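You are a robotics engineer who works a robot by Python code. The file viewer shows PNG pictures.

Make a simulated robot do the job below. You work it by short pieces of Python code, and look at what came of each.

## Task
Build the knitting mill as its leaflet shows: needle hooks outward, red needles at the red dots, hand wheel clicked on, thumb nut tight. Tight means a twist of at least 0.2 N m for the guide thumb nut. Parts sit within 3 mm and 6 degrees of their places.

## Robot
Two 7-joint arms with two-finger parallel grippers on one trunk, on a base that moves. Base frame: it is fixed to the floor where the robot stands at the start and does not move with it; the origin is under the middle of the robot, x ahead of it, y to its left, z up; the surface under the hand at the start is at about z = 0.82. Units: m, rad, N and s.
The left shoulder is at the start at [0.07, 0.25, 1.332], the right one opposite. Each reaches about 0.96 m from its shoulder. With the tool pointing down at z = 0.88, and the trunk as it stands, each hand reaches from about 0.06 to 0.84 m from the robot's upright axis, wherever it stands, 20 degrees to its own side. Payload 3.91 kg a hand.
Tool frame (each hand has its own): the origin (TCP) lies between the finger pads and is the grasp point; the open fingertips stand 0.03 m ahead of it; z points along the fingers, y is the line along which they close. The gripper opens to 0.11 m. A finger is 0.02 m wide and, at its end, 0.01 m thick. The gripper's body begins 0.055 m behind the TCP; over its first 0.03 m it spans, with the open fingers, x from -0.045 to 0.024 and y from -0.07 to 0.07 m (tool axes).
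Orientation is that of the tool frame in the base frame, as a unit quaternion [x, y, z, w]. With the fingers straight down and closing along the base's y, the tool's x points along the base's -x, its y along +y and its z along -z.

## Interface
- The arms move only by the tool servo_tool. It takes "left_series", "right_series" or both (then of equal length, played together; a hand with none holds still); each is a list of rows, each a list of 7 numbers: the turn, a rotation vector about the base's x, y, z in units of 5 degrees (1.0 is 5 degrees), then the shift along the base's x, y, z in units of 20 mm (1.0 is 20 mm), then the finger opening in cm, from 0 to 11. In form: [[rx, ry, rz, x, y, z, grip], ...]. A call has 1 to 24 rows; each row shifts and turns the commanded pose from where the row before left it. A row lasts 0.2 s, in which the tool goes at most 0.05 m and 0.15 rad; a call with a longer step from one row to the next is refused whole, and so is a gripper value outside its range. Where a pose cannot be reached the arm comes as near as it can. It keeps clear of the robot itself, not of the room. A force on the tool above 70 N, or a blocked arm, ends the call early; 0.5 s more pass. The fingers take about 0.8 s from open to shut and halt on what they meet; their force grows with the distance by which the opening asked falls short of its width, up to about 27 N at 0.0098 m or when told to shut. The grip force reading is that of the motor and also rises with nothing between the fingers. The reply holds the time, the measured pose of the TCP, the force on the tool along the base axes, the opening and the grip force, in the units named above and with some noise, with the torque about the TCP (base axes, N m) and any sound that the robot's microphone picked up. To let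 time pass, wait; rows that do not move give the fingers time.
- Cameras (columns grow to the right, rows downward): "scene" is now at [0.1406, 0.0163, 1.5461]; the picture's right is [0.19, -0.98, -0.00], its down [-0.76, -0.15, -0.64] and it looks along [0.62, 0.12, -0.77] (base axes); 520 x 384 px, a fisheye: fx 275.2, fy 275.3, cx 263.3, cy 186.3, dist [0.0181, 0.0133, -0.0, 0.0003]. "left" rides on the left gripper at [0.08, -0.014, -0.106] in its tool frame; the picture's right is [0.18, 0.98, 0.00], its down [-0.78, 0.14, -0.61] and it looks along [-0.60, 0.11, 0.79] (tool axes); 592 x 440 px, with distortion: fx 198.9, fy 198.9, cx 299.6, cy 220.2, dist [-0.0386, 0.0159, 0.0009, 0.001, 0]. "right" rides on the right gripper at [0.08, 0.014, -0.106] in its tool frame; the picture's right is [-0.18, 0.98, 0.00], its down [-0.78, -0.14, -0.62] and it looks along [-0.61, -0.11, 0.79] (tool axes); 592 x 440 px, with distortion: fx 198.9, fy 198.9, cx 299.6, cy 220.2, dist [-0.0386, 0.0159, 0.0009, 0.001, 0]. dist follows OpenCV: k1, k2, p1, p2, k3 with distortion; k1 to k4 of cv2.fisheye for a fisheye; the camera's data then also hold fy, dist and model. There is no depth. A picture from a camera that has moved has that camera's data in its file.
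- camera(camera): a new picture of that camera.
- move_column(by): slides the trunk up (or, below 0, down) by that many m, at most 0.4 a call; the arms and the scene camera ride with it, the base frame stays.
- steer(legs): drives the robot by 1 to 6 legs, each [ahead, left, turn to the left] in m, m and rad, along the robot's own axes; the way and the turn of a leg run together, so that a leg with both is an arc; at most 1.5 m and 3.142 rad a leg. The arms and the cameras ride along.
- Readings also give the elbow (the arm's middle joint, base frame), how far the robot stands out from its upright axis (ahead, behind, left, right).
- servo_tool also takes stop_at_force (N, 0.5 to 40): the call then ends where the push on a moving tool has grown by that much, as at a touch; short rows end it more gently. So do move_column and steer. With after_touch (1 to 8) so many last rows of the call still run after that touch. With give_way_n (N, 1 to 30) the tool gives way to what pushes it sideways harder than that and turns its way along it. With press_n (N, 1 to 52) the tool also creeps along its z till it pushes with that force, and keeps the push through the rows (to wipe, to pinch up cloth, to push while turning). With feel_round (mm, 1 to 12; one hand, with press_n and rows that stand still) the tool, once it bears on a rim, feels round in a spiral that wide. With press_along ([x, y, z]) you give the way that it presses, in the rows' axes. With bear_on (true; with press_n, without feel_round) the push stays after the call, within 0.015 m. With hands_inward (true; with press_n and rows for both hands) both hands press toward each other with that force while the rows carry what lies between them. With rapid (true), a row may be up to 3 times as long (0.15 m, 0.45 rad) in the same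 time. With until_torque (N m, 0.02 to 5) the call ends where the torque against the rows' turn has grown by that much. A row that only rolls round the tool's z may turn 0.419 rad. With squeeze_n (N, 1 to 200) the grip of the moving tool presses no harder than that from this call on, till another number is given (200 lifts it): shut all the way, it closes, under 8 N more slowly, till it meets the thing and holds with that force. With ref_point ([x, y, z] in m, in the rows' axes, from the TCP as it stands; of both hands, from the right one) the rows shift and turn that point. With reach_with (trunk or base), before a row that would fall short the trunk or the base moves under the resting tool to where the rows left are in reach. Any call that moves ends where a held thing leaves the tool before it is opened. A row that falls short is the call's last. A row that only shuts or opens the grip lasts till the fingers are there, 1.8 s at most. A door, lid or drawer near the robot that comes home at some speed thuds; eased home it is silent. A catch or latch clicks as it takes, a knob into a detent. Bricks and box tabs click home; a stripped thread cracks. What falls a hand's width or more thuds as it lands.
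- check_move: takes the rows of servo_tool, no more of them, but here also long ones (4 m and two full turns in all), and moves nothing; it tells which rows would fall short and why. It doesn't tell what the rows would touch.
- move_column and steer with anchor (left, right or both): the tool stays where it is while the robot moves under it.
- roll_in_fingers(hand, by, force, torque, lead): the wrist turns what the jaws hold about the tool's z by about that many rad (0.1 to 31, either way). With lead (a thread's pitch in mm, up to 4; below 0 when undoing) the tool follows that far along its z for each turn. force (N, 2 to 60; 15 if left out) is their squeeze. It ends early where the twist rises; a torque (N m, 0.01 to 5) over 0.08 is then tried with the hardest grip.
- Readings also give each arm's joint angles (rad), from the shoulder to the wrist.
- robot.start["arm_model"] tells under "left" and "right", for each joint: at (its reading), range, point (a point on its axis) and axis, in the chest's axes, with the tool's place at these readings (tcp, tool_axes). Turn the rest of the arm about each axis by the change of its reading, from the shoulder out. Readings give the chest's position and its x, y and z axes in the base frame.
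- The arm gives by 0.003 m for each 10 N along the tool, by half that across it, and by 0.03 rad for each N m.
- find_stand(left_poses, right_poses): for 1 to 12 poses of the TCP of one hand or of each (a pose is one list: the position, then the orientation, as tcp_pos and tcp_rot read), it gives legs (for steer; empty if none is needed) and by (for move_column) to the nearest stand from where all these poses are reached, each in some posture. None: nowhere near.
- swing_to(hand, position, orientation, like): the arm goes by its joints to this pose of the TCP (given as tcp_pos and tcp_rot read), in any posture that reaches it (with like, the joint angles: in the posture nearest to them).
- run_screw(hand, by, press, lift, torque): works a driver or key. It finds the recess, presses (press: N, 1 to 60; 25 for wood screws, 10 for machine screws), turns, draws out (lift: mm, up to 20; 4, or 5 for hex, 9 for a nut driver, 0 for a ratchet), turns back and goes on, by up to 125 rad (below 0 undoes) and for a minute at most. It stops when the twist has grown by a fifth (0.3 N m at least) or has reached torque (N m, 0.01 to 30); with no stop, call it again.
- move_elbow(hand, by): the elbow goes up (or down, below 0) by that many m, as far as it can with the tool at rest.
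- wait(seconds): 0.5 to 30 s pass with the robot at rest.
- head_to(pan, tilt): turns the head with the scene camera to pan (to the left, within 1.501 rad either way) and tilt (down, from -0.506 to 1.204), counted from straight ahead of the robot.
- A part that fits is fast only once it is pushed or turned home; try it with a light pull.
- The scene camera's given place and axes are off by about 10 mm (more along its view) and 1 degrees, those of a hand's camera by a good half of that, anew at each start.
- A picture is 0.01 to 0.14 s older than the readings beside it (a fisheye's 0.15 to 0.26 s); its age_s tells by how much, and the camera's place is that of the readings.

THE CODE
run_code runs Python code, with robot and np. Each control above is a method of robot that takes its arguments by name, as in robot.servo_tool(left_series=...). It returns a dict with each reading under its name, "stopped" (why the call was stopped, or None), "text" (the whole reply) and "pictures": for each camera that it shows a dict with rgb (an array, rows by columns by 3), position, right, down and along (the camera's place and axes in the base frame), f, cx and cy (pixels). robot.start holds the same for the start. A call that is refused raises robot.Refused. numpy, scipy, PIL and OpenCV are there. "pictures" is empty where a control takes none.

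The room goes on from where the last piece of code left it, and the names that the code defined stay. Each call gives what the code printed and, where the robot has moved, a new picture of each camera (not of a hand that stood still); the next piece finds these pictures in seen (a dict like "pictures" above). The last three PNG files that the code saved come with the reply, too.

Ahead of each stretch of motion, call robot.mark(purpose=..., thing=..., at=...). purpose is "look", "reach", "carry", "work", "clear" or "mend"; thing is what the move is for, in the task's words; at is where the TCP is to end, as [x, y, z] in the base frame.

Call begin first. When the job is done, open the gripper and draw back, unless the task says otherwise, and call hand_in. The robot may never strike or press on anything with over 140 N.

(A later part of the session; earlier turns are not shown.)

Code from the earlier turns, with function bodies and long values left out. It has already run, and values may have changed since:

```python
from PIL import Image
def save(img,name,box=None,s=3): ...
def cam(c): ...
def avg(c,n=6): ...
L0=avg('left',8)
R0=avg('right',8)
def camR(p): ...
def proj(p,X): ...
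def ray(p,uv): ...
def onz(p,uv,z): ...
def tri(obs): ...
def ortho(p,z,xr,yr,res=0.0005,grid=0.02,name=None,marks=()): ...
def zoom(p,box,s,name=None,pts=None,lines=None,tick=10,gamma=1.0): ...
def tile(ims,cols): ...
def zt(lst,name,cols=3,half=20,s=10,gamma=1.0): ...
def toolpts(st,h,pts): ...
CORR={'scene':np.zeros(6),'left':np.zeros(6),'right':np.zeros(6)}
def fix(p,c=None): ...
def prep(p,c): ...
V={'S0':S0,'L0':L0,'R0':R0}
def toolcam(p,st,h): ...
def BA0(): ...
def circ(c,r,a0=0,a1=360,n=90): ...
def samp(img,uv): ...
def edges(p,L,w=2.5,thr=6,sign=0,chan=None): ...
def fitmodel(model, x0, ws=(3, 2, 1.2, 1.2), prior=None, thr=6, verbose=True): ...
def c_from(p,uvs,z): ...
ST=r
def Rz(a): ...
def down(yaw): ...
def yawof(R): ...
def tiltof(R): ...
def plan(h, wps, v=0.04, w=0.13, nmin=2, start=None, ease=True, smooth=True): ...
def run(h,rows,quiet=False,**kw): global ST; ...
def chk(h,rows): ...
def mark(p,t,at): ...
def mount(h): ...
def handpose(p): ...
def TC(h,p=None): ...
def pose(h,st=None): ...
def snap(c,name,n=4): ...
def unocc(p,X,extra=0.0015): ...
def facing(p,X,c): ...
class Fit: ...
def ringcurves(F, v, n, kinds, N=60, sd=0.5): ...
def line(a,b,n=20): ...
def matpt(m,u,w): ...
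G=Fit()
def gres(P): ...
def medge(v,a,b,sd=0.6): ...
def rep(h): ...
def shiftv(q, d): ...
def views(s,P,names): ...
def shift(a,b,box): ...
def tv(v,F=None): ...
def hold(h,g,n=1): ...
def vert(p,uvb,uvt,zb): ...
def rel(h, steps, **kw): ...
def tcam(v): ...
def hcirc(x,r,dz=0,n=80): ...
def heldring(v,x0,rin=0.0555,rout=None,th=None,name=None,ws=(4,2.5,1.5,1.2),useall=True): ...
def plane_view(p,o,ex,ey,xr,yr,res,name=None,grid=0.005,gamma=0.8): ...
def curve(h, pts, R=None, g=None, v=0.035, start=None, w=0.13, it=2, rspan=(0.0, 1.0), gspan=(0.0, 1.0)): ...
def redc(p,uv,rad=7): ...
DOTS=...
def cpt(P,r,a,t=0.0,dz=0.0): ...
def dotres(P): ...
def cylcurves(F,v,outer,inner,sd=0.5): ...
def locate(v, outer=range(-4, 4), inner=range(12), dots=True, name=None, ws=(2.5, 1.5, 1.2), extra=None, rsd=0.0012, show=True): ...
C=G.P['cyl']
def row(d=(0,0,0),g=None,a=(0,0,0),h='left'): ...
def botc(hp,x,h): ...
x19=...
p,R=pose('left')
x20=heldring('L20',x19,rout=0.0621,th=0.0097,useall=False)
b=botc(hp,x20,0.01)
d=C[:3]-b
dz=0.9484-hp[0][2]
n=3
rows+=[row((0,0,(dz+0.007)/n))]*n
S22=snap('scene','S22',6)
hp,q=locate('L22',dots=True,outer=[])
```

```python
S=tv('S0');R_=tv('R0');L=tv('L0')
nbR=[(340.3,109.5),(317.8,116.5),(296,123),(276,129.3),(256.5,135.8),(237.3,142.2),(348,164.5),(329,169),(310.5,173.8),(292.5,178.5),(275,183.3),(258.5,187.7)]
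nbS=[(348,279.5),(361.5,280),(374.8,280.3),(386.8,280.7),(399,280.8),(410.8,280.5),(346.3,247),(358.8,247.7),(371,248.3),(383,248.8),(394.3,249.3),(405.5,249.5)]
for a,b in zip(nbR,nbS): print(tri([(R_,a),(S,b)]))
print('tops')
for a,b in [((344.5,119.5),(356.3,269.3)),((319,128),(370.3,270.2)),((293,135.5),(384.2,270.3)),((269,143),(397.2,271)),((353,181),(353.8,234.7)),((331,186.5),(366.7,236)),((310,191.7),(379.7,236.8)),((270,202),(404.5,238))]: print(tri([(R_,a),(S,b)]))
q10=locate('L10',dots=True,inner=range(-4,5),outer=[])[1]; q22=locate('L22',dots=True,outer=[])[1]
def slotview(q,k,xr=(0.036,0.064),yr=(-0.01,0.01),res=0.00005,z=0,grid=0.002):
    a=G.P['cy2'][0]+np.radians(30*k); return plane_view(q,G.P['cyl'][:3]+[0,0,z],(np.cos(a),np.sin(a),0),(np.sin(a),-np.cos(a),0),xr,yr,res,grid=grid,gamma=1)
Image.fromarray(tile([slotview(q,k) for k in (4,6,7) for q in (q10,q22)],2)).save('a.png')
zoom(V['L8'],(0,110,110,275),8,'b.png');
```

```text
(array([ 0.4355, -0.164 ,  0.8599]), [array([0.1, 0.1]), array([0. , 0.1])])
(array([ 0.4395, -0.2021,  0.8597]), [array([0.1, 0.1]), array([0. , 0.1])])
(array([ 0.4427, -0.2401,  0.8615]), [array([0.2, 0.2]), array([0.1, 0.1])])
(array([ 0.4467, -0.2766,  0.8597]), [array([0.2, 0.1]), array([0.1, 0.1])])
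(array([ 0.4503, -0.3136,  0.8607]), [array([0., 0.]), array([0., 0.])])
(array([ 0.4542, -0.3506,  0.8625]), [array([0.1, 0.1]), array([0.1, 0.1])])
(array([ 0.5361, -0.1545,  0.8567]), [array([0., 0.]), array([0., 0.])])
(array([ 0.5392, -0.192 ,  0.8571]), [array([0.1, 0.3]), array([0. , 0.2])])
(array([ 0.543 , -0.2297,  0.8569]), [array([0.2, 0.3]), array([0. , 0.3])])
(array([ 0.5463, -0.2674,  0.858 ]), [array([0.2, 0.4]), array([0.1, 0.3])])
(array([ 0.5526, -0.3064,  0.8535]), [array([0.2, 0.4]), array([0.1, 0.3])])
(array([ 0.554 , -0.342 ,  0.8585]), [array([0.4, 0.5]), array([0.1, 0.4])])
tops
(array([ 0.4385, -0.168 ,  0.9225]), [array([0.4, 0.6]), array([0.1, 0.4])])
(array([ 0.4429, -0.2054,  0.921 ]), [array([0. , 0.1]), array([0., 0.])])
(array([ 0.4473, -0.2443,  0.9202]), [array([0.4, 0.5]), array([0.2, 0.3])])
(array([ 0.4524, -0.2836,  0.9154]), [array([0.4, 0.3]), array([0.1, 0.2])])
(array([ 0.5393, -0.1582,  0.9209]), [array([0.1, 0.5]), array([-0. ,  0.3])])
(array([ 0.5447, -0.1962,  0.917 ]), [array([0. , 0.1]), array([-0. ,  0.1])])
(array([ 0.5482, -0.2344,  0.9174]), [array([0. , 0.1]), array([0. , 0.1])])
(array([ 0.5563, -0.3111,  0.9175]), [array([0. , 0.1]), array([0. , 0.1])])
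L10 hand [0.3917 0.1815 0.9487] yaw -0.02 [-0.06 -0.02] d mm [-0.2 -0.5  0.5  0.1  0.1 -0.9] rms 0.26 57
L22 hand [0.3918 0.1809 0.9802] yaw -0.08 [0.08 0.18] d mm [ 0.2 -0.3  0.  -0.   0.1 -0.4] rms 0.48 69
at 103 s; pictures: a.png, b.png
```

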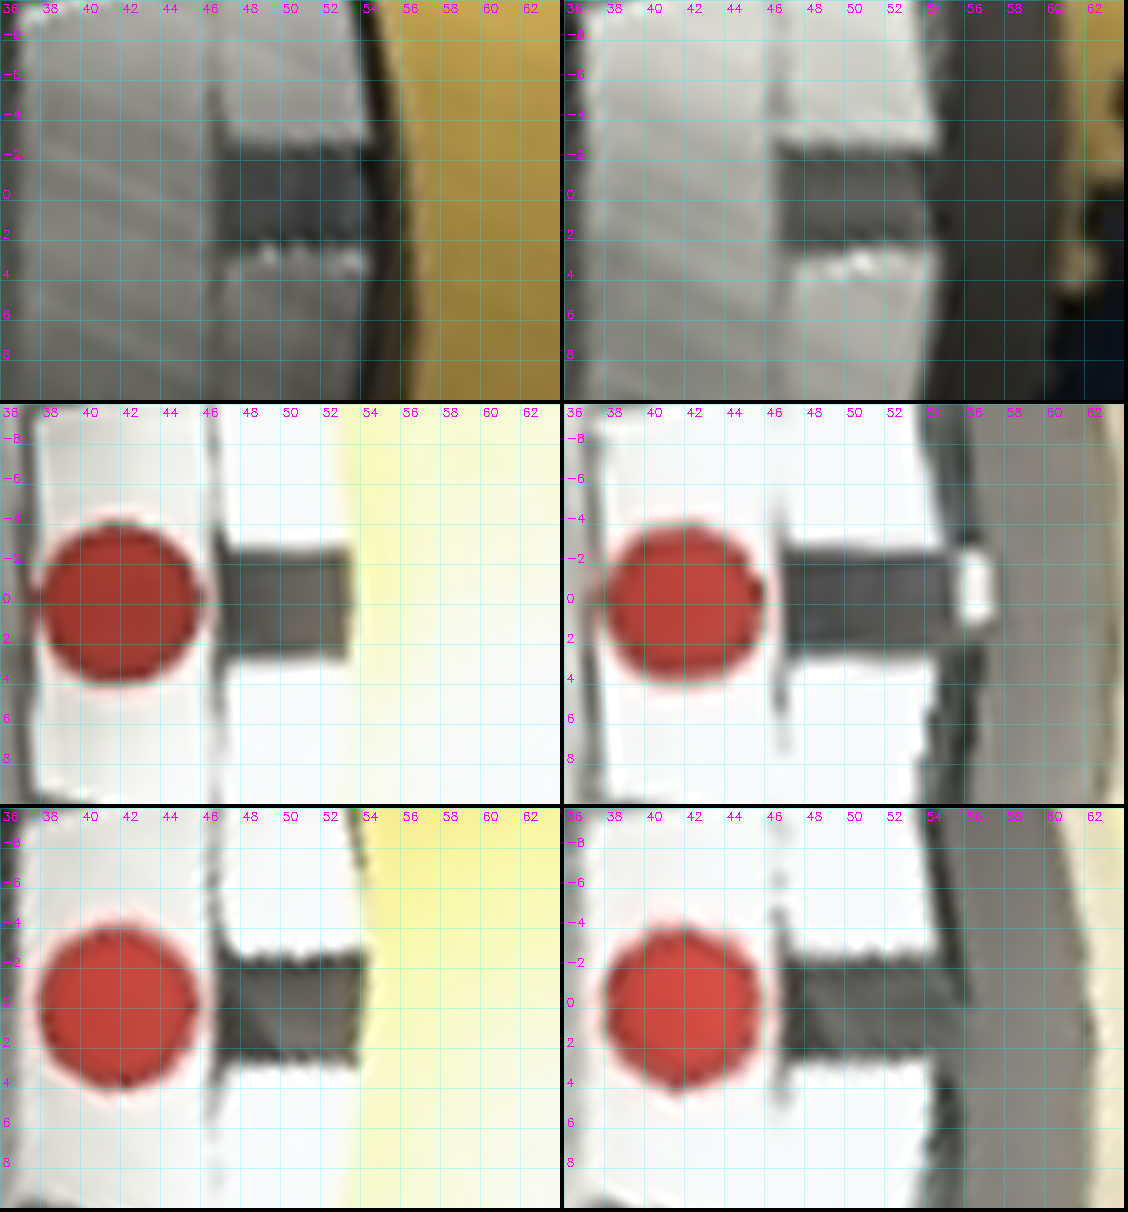

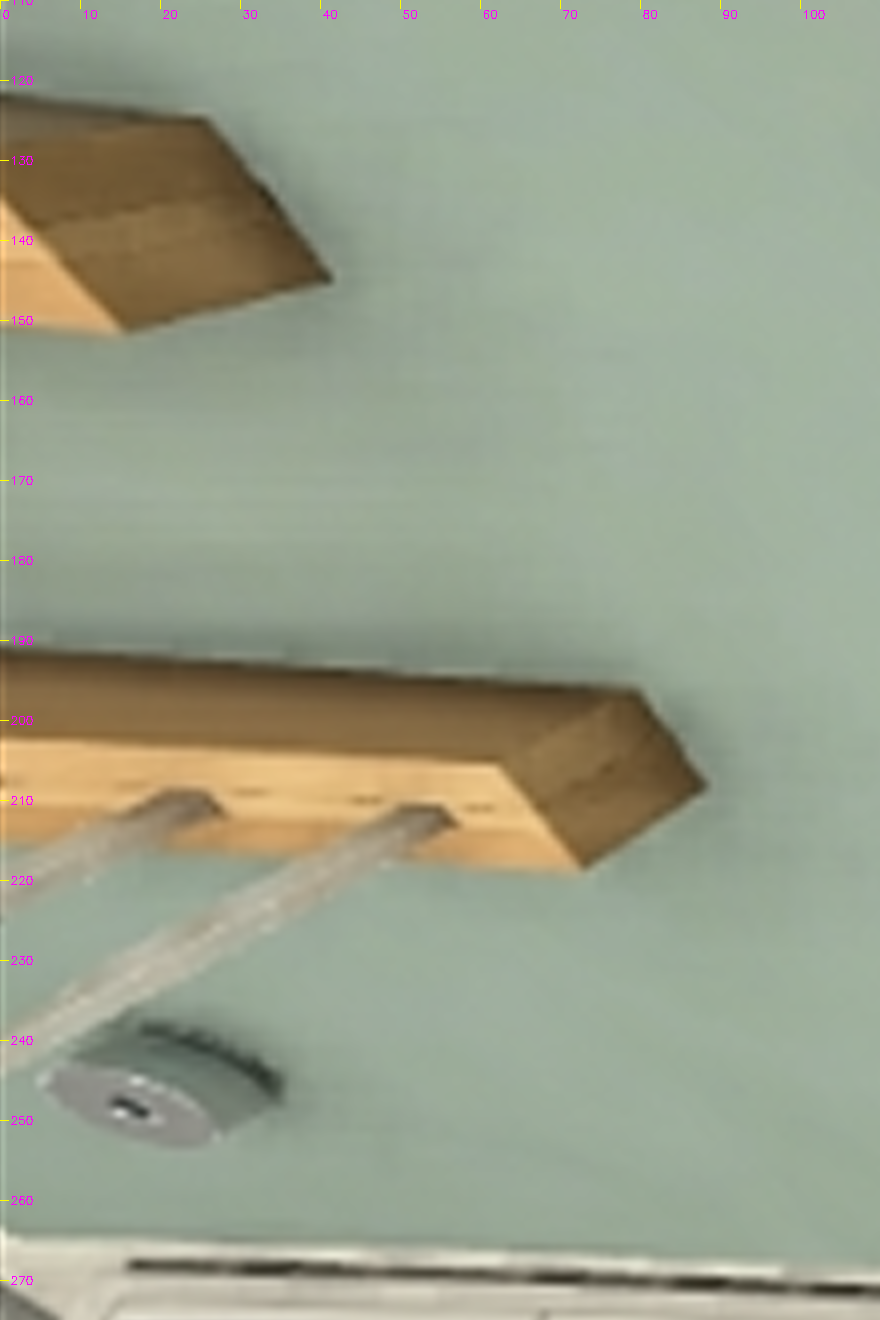

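```python
zoom(S22,(280,0,520,384),3.5,'a.png',tick=20,gamma=0.8); zoom(R0,(0,0,300,330),4,'b.png',tick=20,gamma=0.8); zoom(L0,(0,0,200,440),3,'c.png',tick=20);
```

```text
at 103 s; pictures: a.png, b.png, c.png
```

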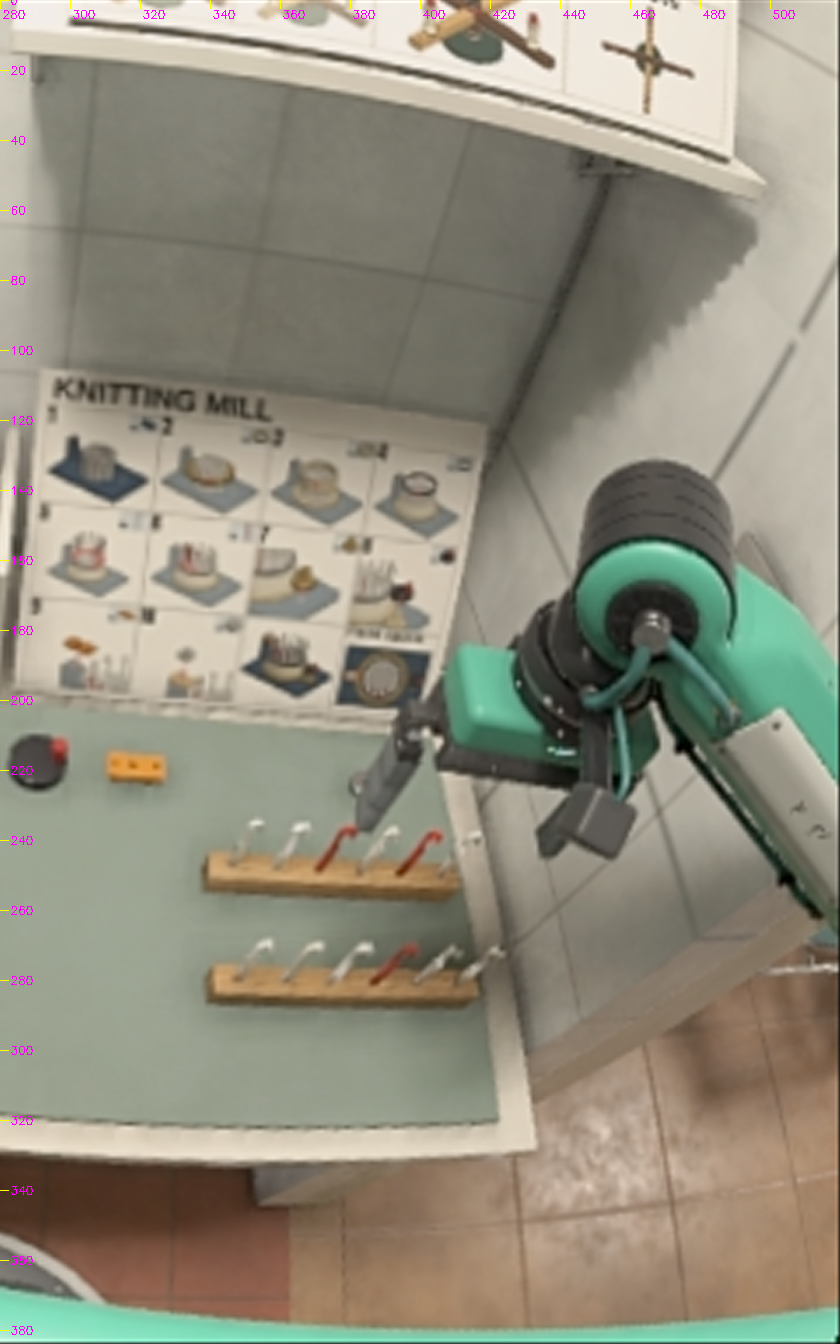

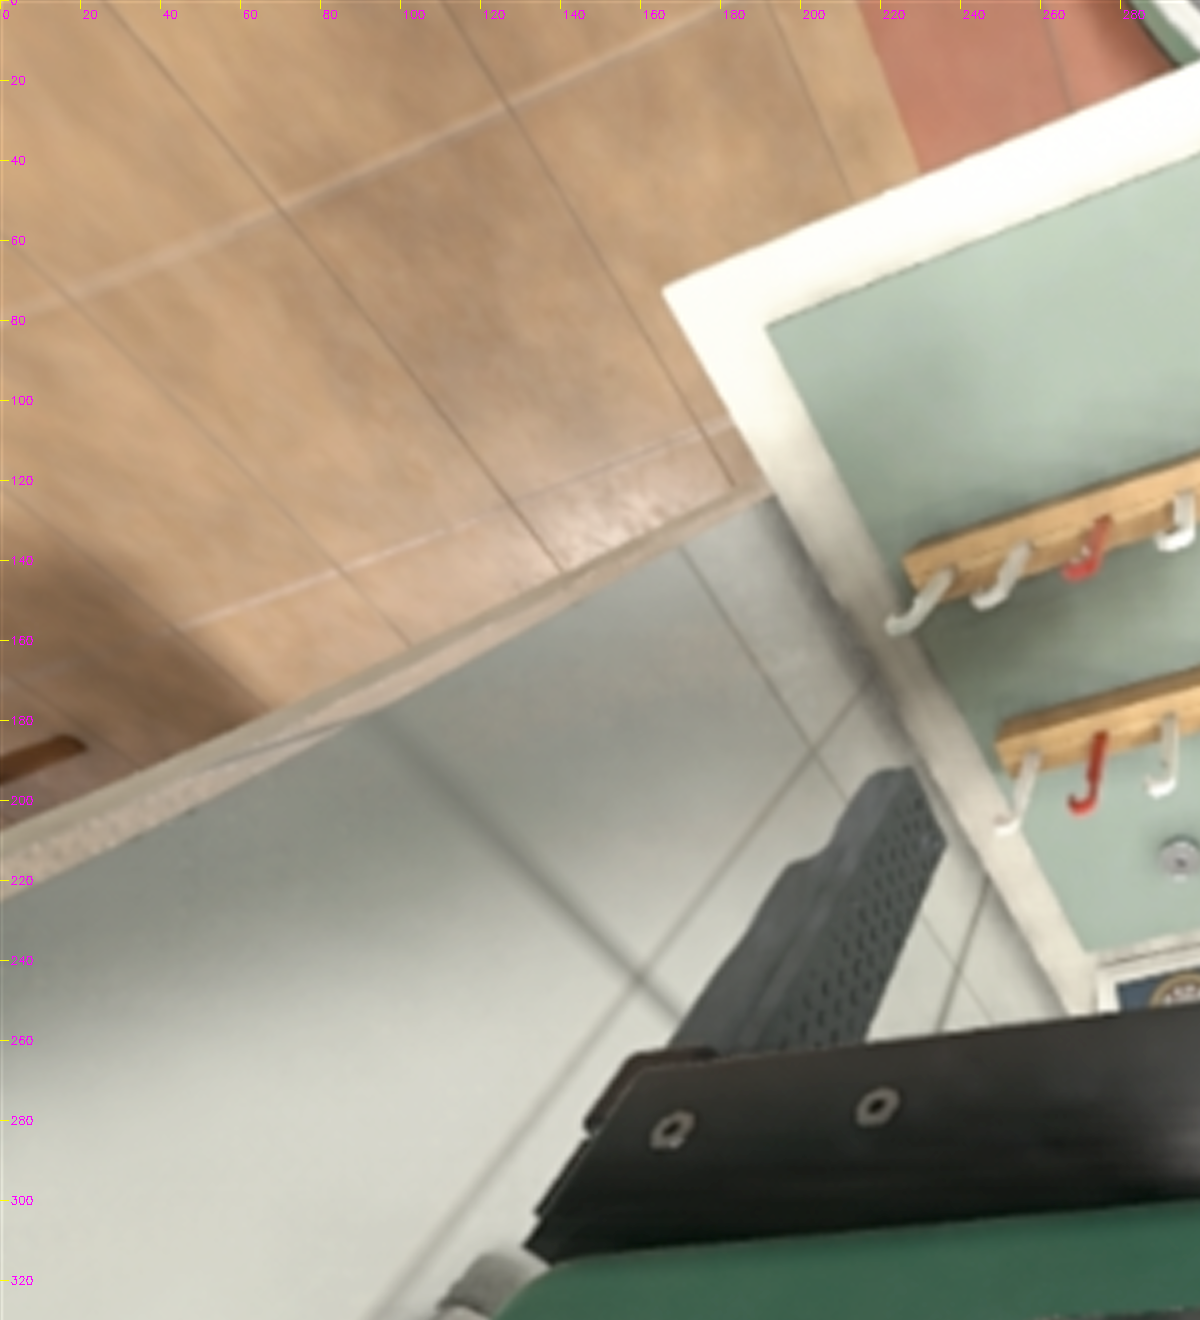

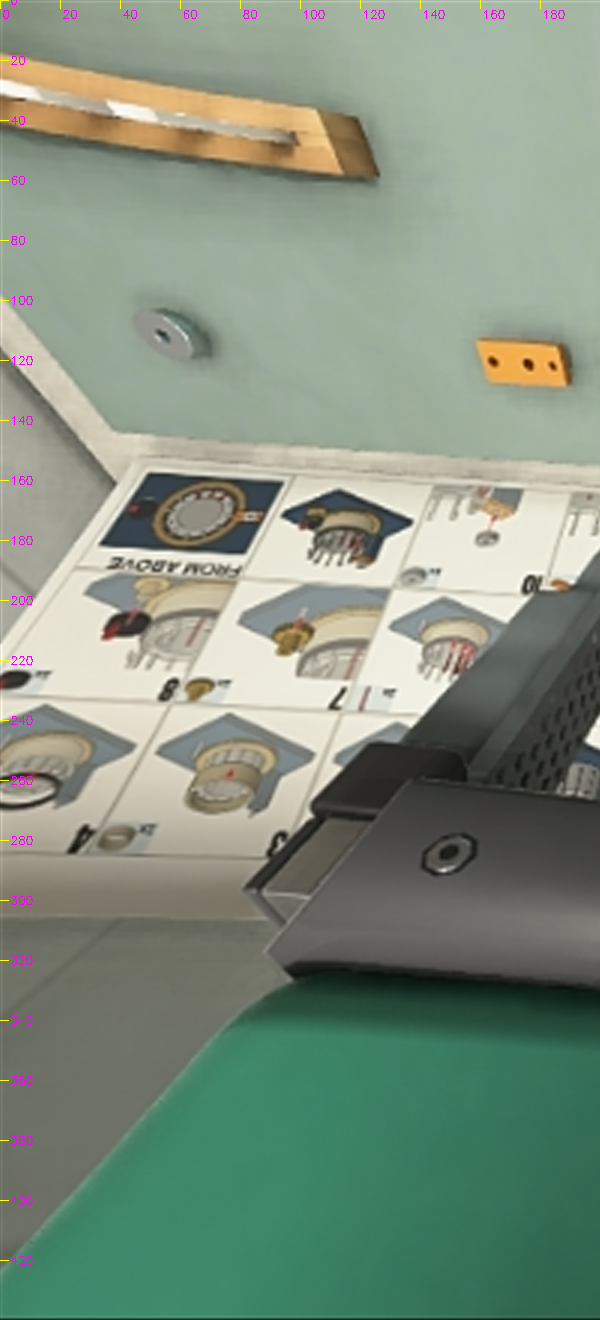

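```python
S=fix(V['S22'])
def vline(obs):
    A=[];b=[]
    for p,uv in obs:
        d=ray(p,uv)[0]; n=np.array([-d[1],d[0]]); n/=np.linalg.norm(n); A.append(n); b.append(n@p['position'][:2])
    s=np.linalg.lstsq(np.array(A),np.array(b),rcond=None)[0]; return s,np.array(A)@s-b
print(vline([(S,(431,305)),(S,(500,251)),(R_,(193,123.5)),(R_,(0,225))]))
print(vline([(S,(433,315)),(S,(510,263)),(R_,(190,118)),(R_,(0,207))]))
print('floor',onz(S,(352,334),0),onz(S,(354,344),0),onz(S,(366,344),0))
print(tri([(R_,(161,245)),(S,(472,268))]))
print(onz(R_,(165.5,72.5),0.824),onz(R_,(266,252),0.824))
print(ST['right_elbow'],ST['right_joint angles'])
print(robot.start['arm_model']['right']['range'])
```

```text
(array([ 0.418 , -0.4559]), array([ 0.0065, -0.006 , -0.0005,  0.0001]))
(array([ 0.4217, -0.5361]), array([ 0.005 , -0.0048,  0.0002, -0.0005]))
floor [ 0.4734 -0.4356  0.    ] [ 0.4172 -0.4526  0.    ] [ 0.4237 -0.5227  0.    ]
(array([ 0.3089, -0.1933,  1.2777]), [array([ 1.9100e+12, -2.1628e+12]), array([-19.6, -16.3])])
[ 0.3326 -0.4409  0.824 ] [ 0.7817 -0.398   0.824 ]
[0.2934, -0.5419, 1.1738] [0.899, 0.857, -0.831, 2.248, -1.798, 1.976, -1.96]
[[-1.15192, 2.96706], [-0.40143, 2.56563], [-2.56563, 2.56563], [0.03491, 2.51327], [-2.86234, 2.86234], [-2.00713, 2.00713], [-3.00197, 3.00197]]
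at 103 s; pictures: none, as the robot has not moved
```

```python
zoom(S22,(0,100,200,384),4,'a.png',tick=20,gamma=0.7)
q=fix(V['L13']); zoom(q,(380,0,592,400),3,'b.png',tick=20,gamma=0.8)
print('cab floor',onz(q,(478,184),0),onz(q,(553,100),0),onz(q,(592,55),0),onz(fix(V['L1']),(482,165),0))
print('table corner',onz(S,(94.5,293),0.824))
print(onz(S,(77,229),0),onz(S,(48,277),0), ST['left_elbow'],ST['stands out'])
zoom(fix(V['L22']),(200,0,592,80),3.5,'c.png',tick=20,gamma=0.7);
```

```text
cab floor [0.6859 1.5096 0.    ] [0.2673 1.5277 0.    ] [0.1288 1.5164 0.    ] [0.7117 1.4025 0.    ]
table corner [0.2309 0.5272 0.824 ]
[0.711  1.5284 0.    ] [0.292  1.5494 0.    ] [0.3011, 0.5422, 1.1814] [0.495, 0.29, 0.614, 0.625]
at 103 s; pictures: a.png, b.png, c.png
```

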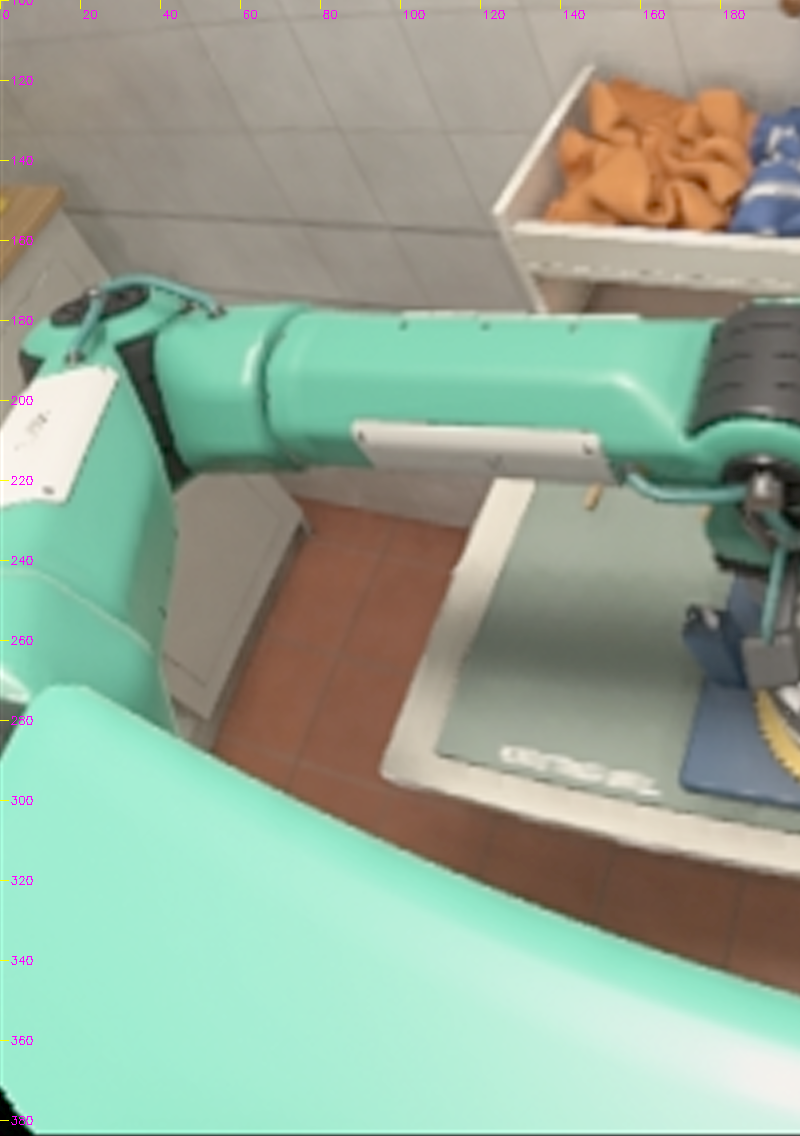

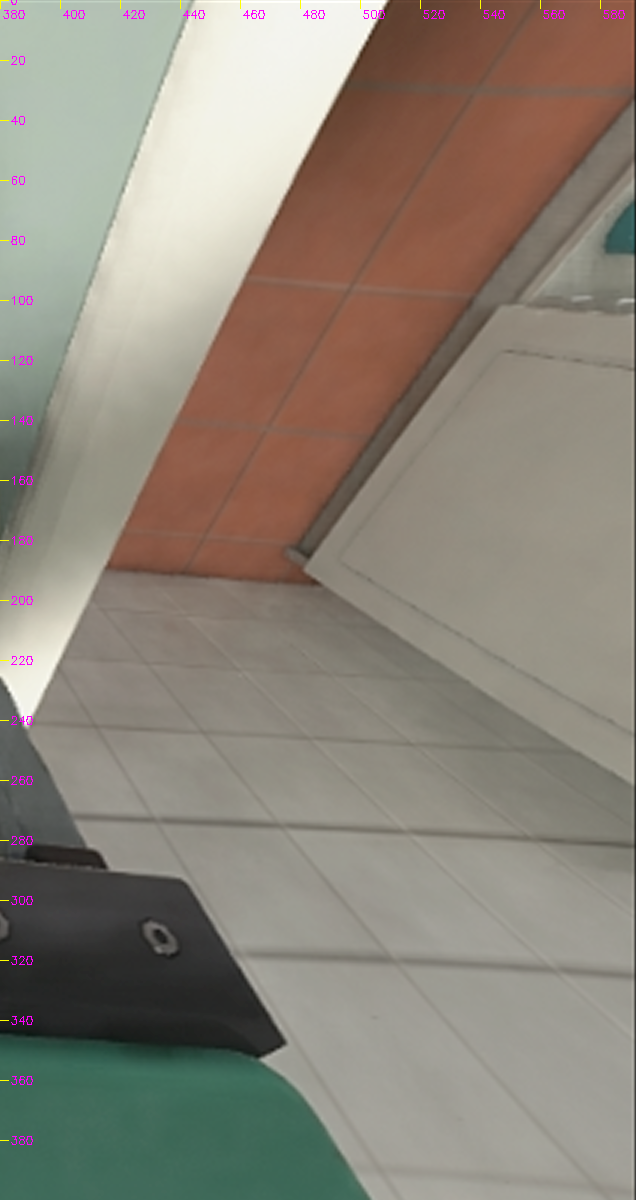

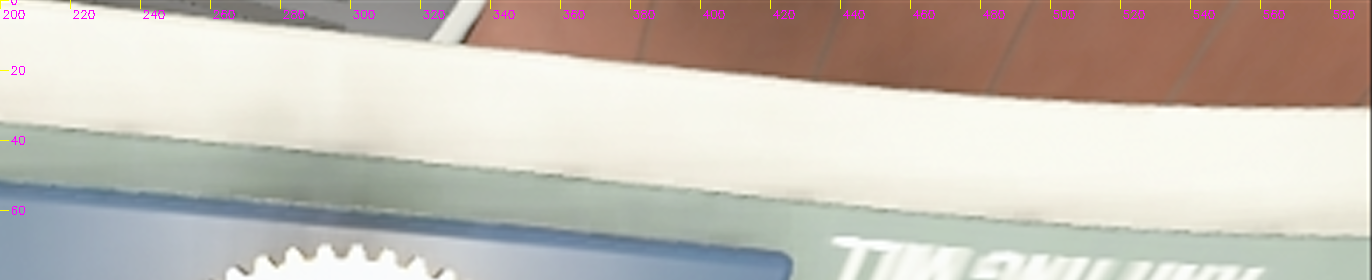

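```python
mark('clear','black retaining ring',(0.40,0.47,1.04))
run('left',curve('left',[(0.395,0.185,1.025),(0.425,0.22,1.04)],down(-20),8.0,v=0.03,start=hp))
mark('reach','white needles',(0.4355,-0.164,0.93))
ST=robot.steer(legs=[[-0.025,0.25,0.0]]); print(ST['text'])
ST=robot.head_to(pan=-0.45,tilt=0.92)
R2=snap('right','R2',6); S23=snap('scene','S23',6); L23=snap('left','L23',6)
```

```text
left p [0.4251 0.2203 1.0396] yaw -20.09 tilt [-0.08 -0.16] F [0.5, 0.4, -0.4] M [-0.01, -0.04, -0.01] open 0.0799 gf 0.0 stop None t 104.6
   > left joints allow a turn about the tool's z of: [0.698, -5.411]
clock: 106.8
left_tcp_pos: [0.3993, 0.4721, 1.0401]
left_tcp_rot: [0.174, 0.985, 0.0, 0.002]
left_wrist_force: [0.2, 0.7, -0.9]
left_moment: [-0.03, -0.01, -0.02]
left_opening: 0.0799
left_gripper_force: 0.1
left_joint angles: [1.119, 0.969, -1.375, 2.26, -1.887, 1.588, -2.227]
left_elbow: [0.2647, 0.8185, 1.2308]
right_tcp_pos: [0.4178, 0.0159, 1.125]
right_tcp_rot: [0.0, 1.0, -0.001, -0.002]
right_wrist_force: [0.6, -1.0, 0.4]
right_moment: [-0.03, 0.0, -0.01]
right_opening: 0.1099
right_gripper_force: 0.1
right_joint angles: [0.899, 0.857, -0.831, 2.248, -1.798, 1.977, -1.958]
right_elbow: [0.2671, -0.2959, 1.1742]
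trunk travel left (down, up): [-0.769, 0.171]
robot x, y, heading: [-0.0252, 0.25, 0.0]
stands out: [0.495, 0.29, 0.643, 0.624]
chest position: [-0.0196, 0.2494, 1.3337]
chest axes: [[1.0, -0.0008, -0.0031], [0.0008, 1.0, -0.0011], [0.0031, 0.0011, 1.0]]
head pan, tilt: [0.195, 0.878]
at 108 s; pictures: scene, right, left
```

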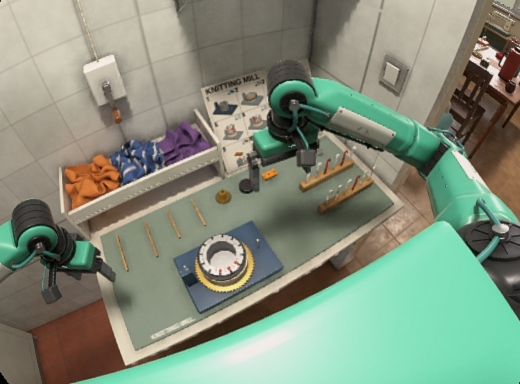

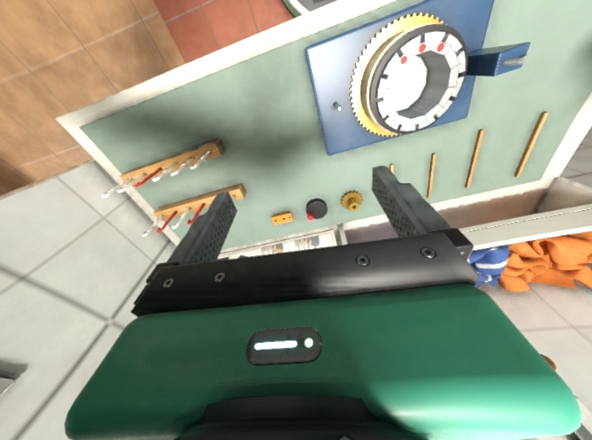

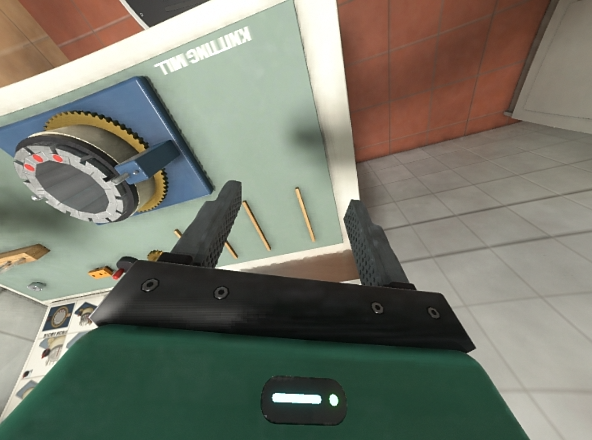

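```python
def onplane(p,uv,o,n):
    d=ray(p,uv)[0]; n=np.array(n,float); return p['position']+d*((np.array(o)-p['position'])@n/(d@n))
wn=np.array([-np.sin(0.1014),np.cos(0.1014),0])
print('switch',[onplane(S23,u,(0.418,-0.4545,0),wn) for u in[(385,55),(408,66),(400,96),(379,85)]])
for v in('R2','L23'):
    G.add('d_'+v,np.zeros(6),[.001]*3+[.002]*3); q=fix(V[v])
    DOTS[v]=[redc(q,u,5) for u in proj(q,[cpt(G.P,G.P['cy2'][1],a) for a in(150,180,210)])]; print(v,DOTS[v],proj(q,[cpt(G.P,G.P['cy2'][1],a) for a in(150,180,210)]))
zoom(R2,(300,0,545,160),6,'a.png',lines=[circ(G.P['cyl'][:3],0.0547),circ((C[0],C[1],0.904),0.0621)])
zoom(R2,(90,120,370,250),5,'b.png');
zoom(L23,(0,70,220,240),6,'c.png',lines=[circ(G.P['cyl'][:3],0.0547),circ((C[0],C[1],0.904),0.0621)]);
```

```text
switch [array([ 0.6154, -0.4344,  1.2222]), array([ 0.5315, -0.443 ,  1.2307]), array([ 0.5225, -0.4439,  1.132 ]), array([ 0.6051, -0.4355,  1.1203])]
R2 [array([440.2605,  46.6927]), array([421.9024,  47.4278]), array([403.4409,  59.3599])] [[439.2881  45.7747]
 [420.9665  46.3568]
 [402.4898  58.4002]]
L23 [array([ 57.1263, 157.8854]), array([ 37.1795, 157.8505]), array([ 28.4634, 166.9949])] [[ 55.68   156.521 ]
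 [ 35.6669 156.5481]
 [ 27.1397 165.8588]]
at 108 s; pictures: a.png, b.png, c.png
```

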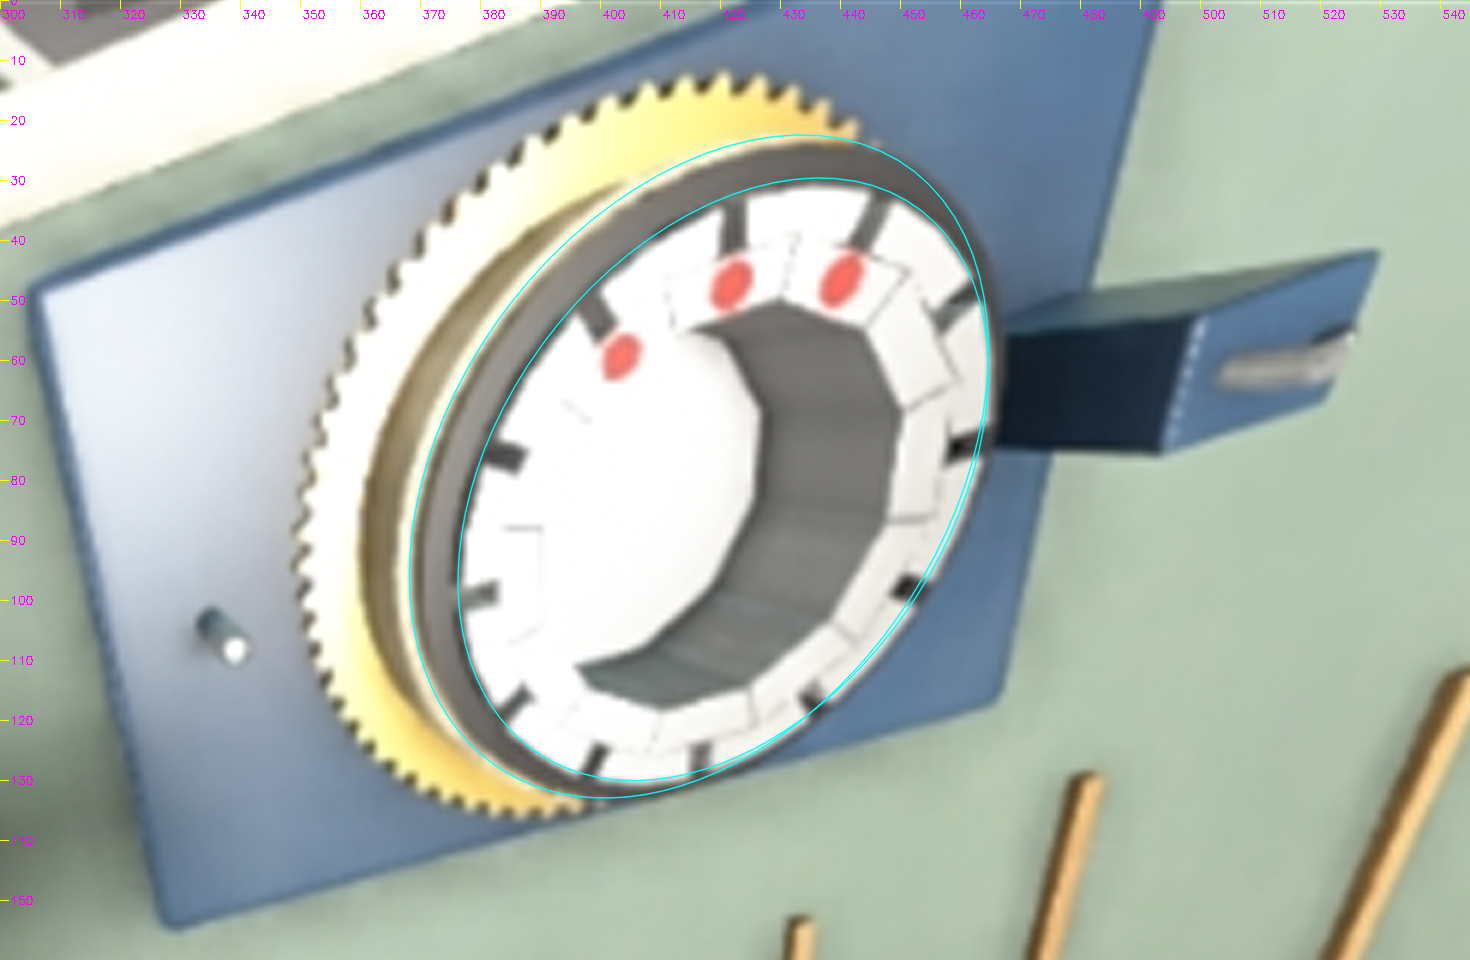

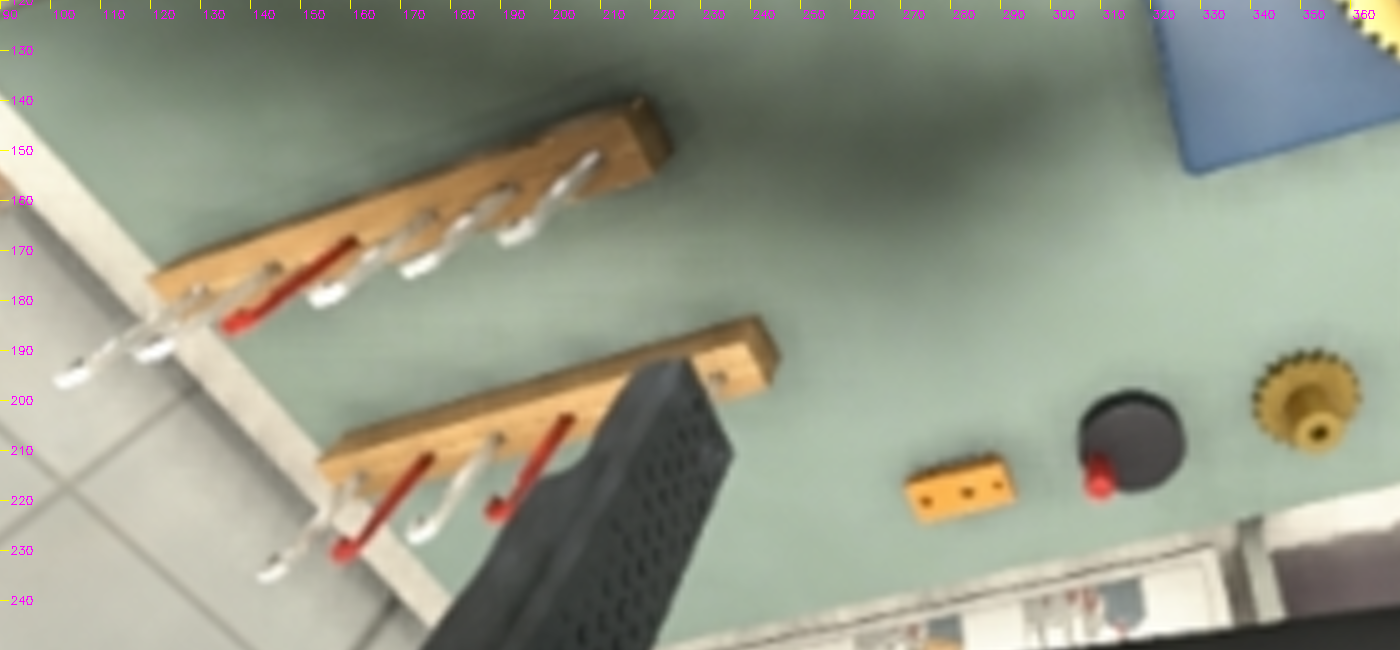

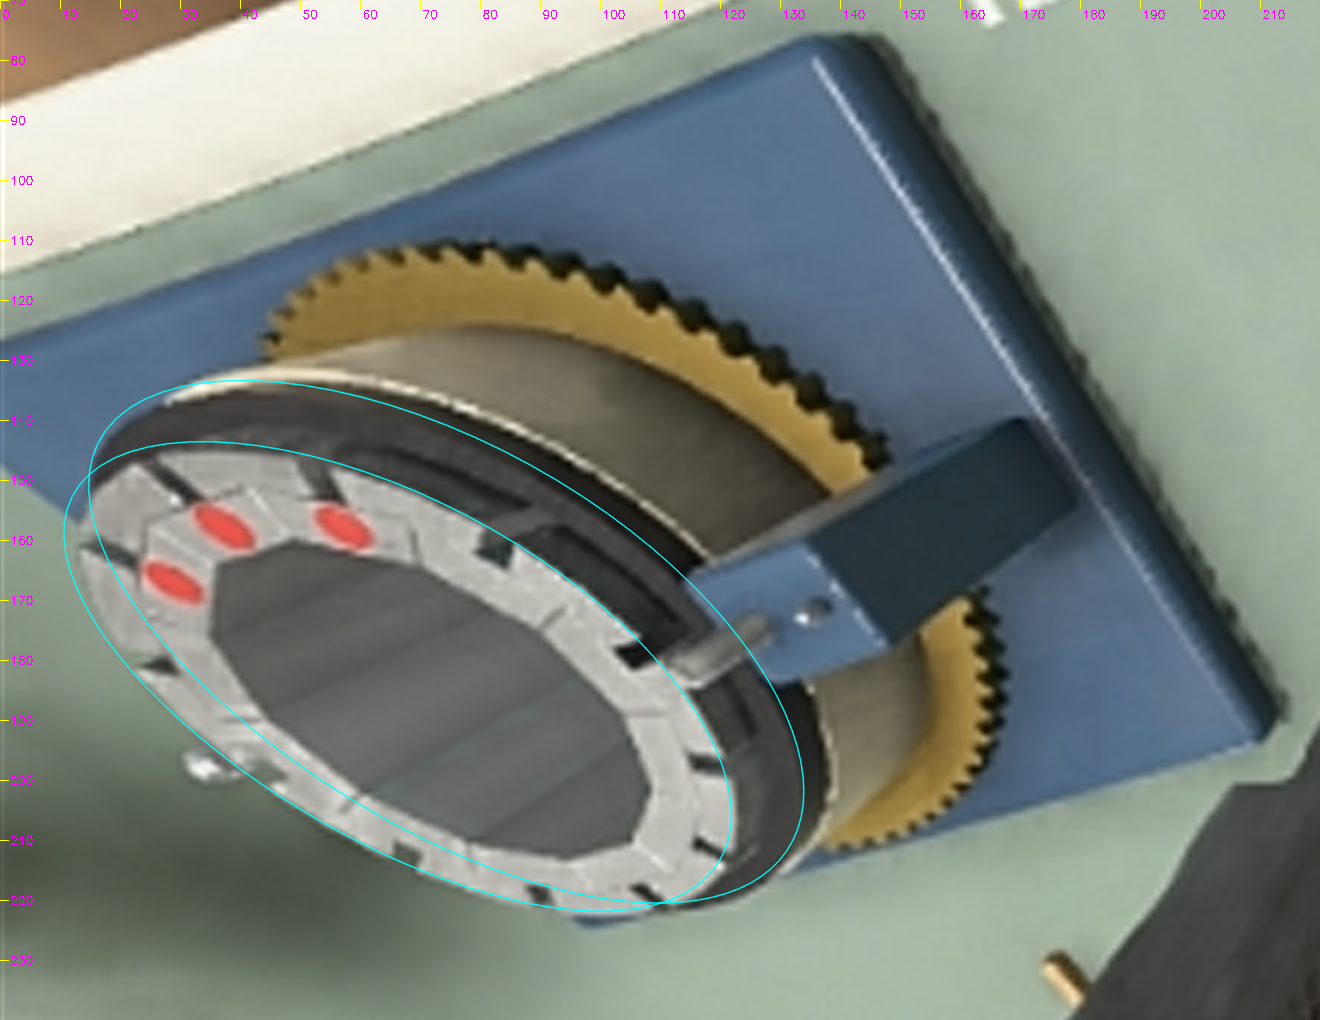

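```python
def views(s,P,names):
    o={}
    for v in names:
        q=fix(V[v],P.get('c_'+V[v]['cam']))
        d=P.get('d_'+v)
        if V[v].get('st',{}).get('clock',0)>105.5:
            dr=P.get('drift',DRIFT); d=np.r_[dr[:3],0,0,0]+(0 if d is None else d)
        if d is not None: q=shiftv(q,d)
        o[v]=q
    return o
Fit.views=views; DRIFT=np.zeros(3)
G.add('drift',np.zeros(3),[.003,.003,.001]); G.P['drift'][:2]=[-0.001,-0.001]
for n,v,uv in [('pinion','R2',(353.7,206.4)),('knob','R2',(310,216.5)),('gmid','R2',(283.5,218.5)),('geye','R2',(275.2,220)),('pintop','R2',(339,108.2)),('pinbot','R2',(335.3,104))]:
    G.pts[n][v]=np.array(uv)
G.solve(ws=(1.2,),show=False)
cylcurves(G,'R2',[],[-2,-1,0,1,2,3,4,5]); cylcurves(G,'L23',[],range(12))
medge('R2',(1,-.97),(1,.97));medge('R2',(.9,-1),(-.9,-1));medge('R2',(.9,1),(-.4,1))
medge('L23',(.9,1),(-.9,1));medge('L23',(1,.5),(1,.97))
G.solve(ws=(2,1.2),show=False)
for n in('c_left','c_right','fin','cyl','cy2','drift','d_R2','d_L23','d_R0','pinion','knob','gmid','pintop','pinbot','nut'): print(n,G.P[n],np.round(G.sd[n]*1000,2))
for k in CORR: CORR[k]=G.P['c_'+k].copy()
DRIFT=G.P['drift'].copy(); C=G.P['cyl']
YR=np.degrees(G.P['mat'][3])-90
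N1=np.array([0.4355,-0.164])
rows=curve('right',[(N1[0],N1[1],1.02),(N1[0],N1[1],0.975)],down(YR),2.4,v=0.035,rspan=(0,0.85),gspan=(0,0.7)); print(len(rows)); r=chk('right',rows); print(r.keys())
```

```text
c_left [ 0.0035 -0.0049  0.0085 -0.0012 -0.0016  0.0018] [0.21 0.4  1.14 1.37 1.35 1.21]
c_right [-0.      0.0033  0.0031 -0.0048  0.      0.003 ] [0.26 0.43 1.16 2.04 1.6  1.41]
fin [0.0091 0.0299 0.0006] [0.24 0.4  0.32]
cyl [0.3916 0.1816 0.9167 0.0385 0.0545 0.0722] [ 0.74  0.54  1.21 10.    0.16  1.83]
cy2 [0.102  0.042  0.0369] [2.57 0.12 0.09]
drift [-0.0011 -0.0008  0.    ] [0.92 0.96 0.7 ]
d_R2 [ 0.0002 -0.0004  0.0004 -0.0001  0.0005 -0.0006] [0.82 0.89 0.74 1.35 1.79 1.6 ]
d_L23 [-0.0003  0.0003 -0.0004 -0.0006  0.0002  0.0003] [0.84 0.88 0.76 1.59 1.58 1.45]
d_R0 [ 0.0011 -0.      0.0002 -0.0008 -0.0004 -0.0004] [1.   0.71 0.68 1.49 1.79 1.52]
pinion [0.6113 0.1033 0.8605] [0.9  0.63 1.27]
knob [0.6204 0.0025 0.8631] [1.09 0.71 1.61]
gmid [ 0.6278 -0.0635  0.8439] [1.41 1.16 2.4 ]
pintop [0.4019 0.0786 0.8922] [0.88 0.9  1.68]
pinbot [0.4027 0.0794 0.8445] [0.9  0.92 1.85]
nut [ 0.651  -0.2831  0.8406] [1.39 1.39 1.75]
14
every row is in reach
dict_keys(['stopped', 'text', 'every row is in reach', 'pictures'])
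at 108 s; pictures: scene
```

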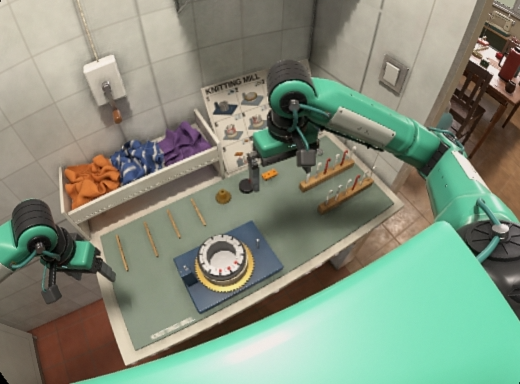

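```python
def pose(h,st=None):
    p,R=handpose(prep(cam(h),h)); return p+DRIFT,R
def fv(v): return G.views(G.P,[v])[v]
mark('reach','white needle 1',(N1[0],N1[1],0.925))
rows=curve('right',[(N1[0],N1[1],1.02),(N1[0],N1[1],0.975)],down(YR),2.4,v=0.035,rspan=(0,0.85),gspan=(0,0.7))
run('right',rows); print(ST['right_elbow'],ST['right_joint angles'])
snap('right','R3',6); R3=fv('R3')
zoom(R3,(240,100,460,280),6.5,'a.png',gamma=0.9);
```

```text
right p [ 0.433  -0.1658  0.9761] yaw -84.11 tilt [-0.   -0.07] F [0.4, 0.2, -0.1] M [-0.02, 0.0, -0.02] open 0.0236 gf 0.1 stop None t 112.4
   > right joints allow a turn about the tool's z of: [4.014, -1.92]
[0.1353, -0.3782, 1.2283] [0.63, 1.264, -0.942, 2.0, -1.922, 1.417, -0.998]
at 112 s; pictures: scene, right, a.png
```

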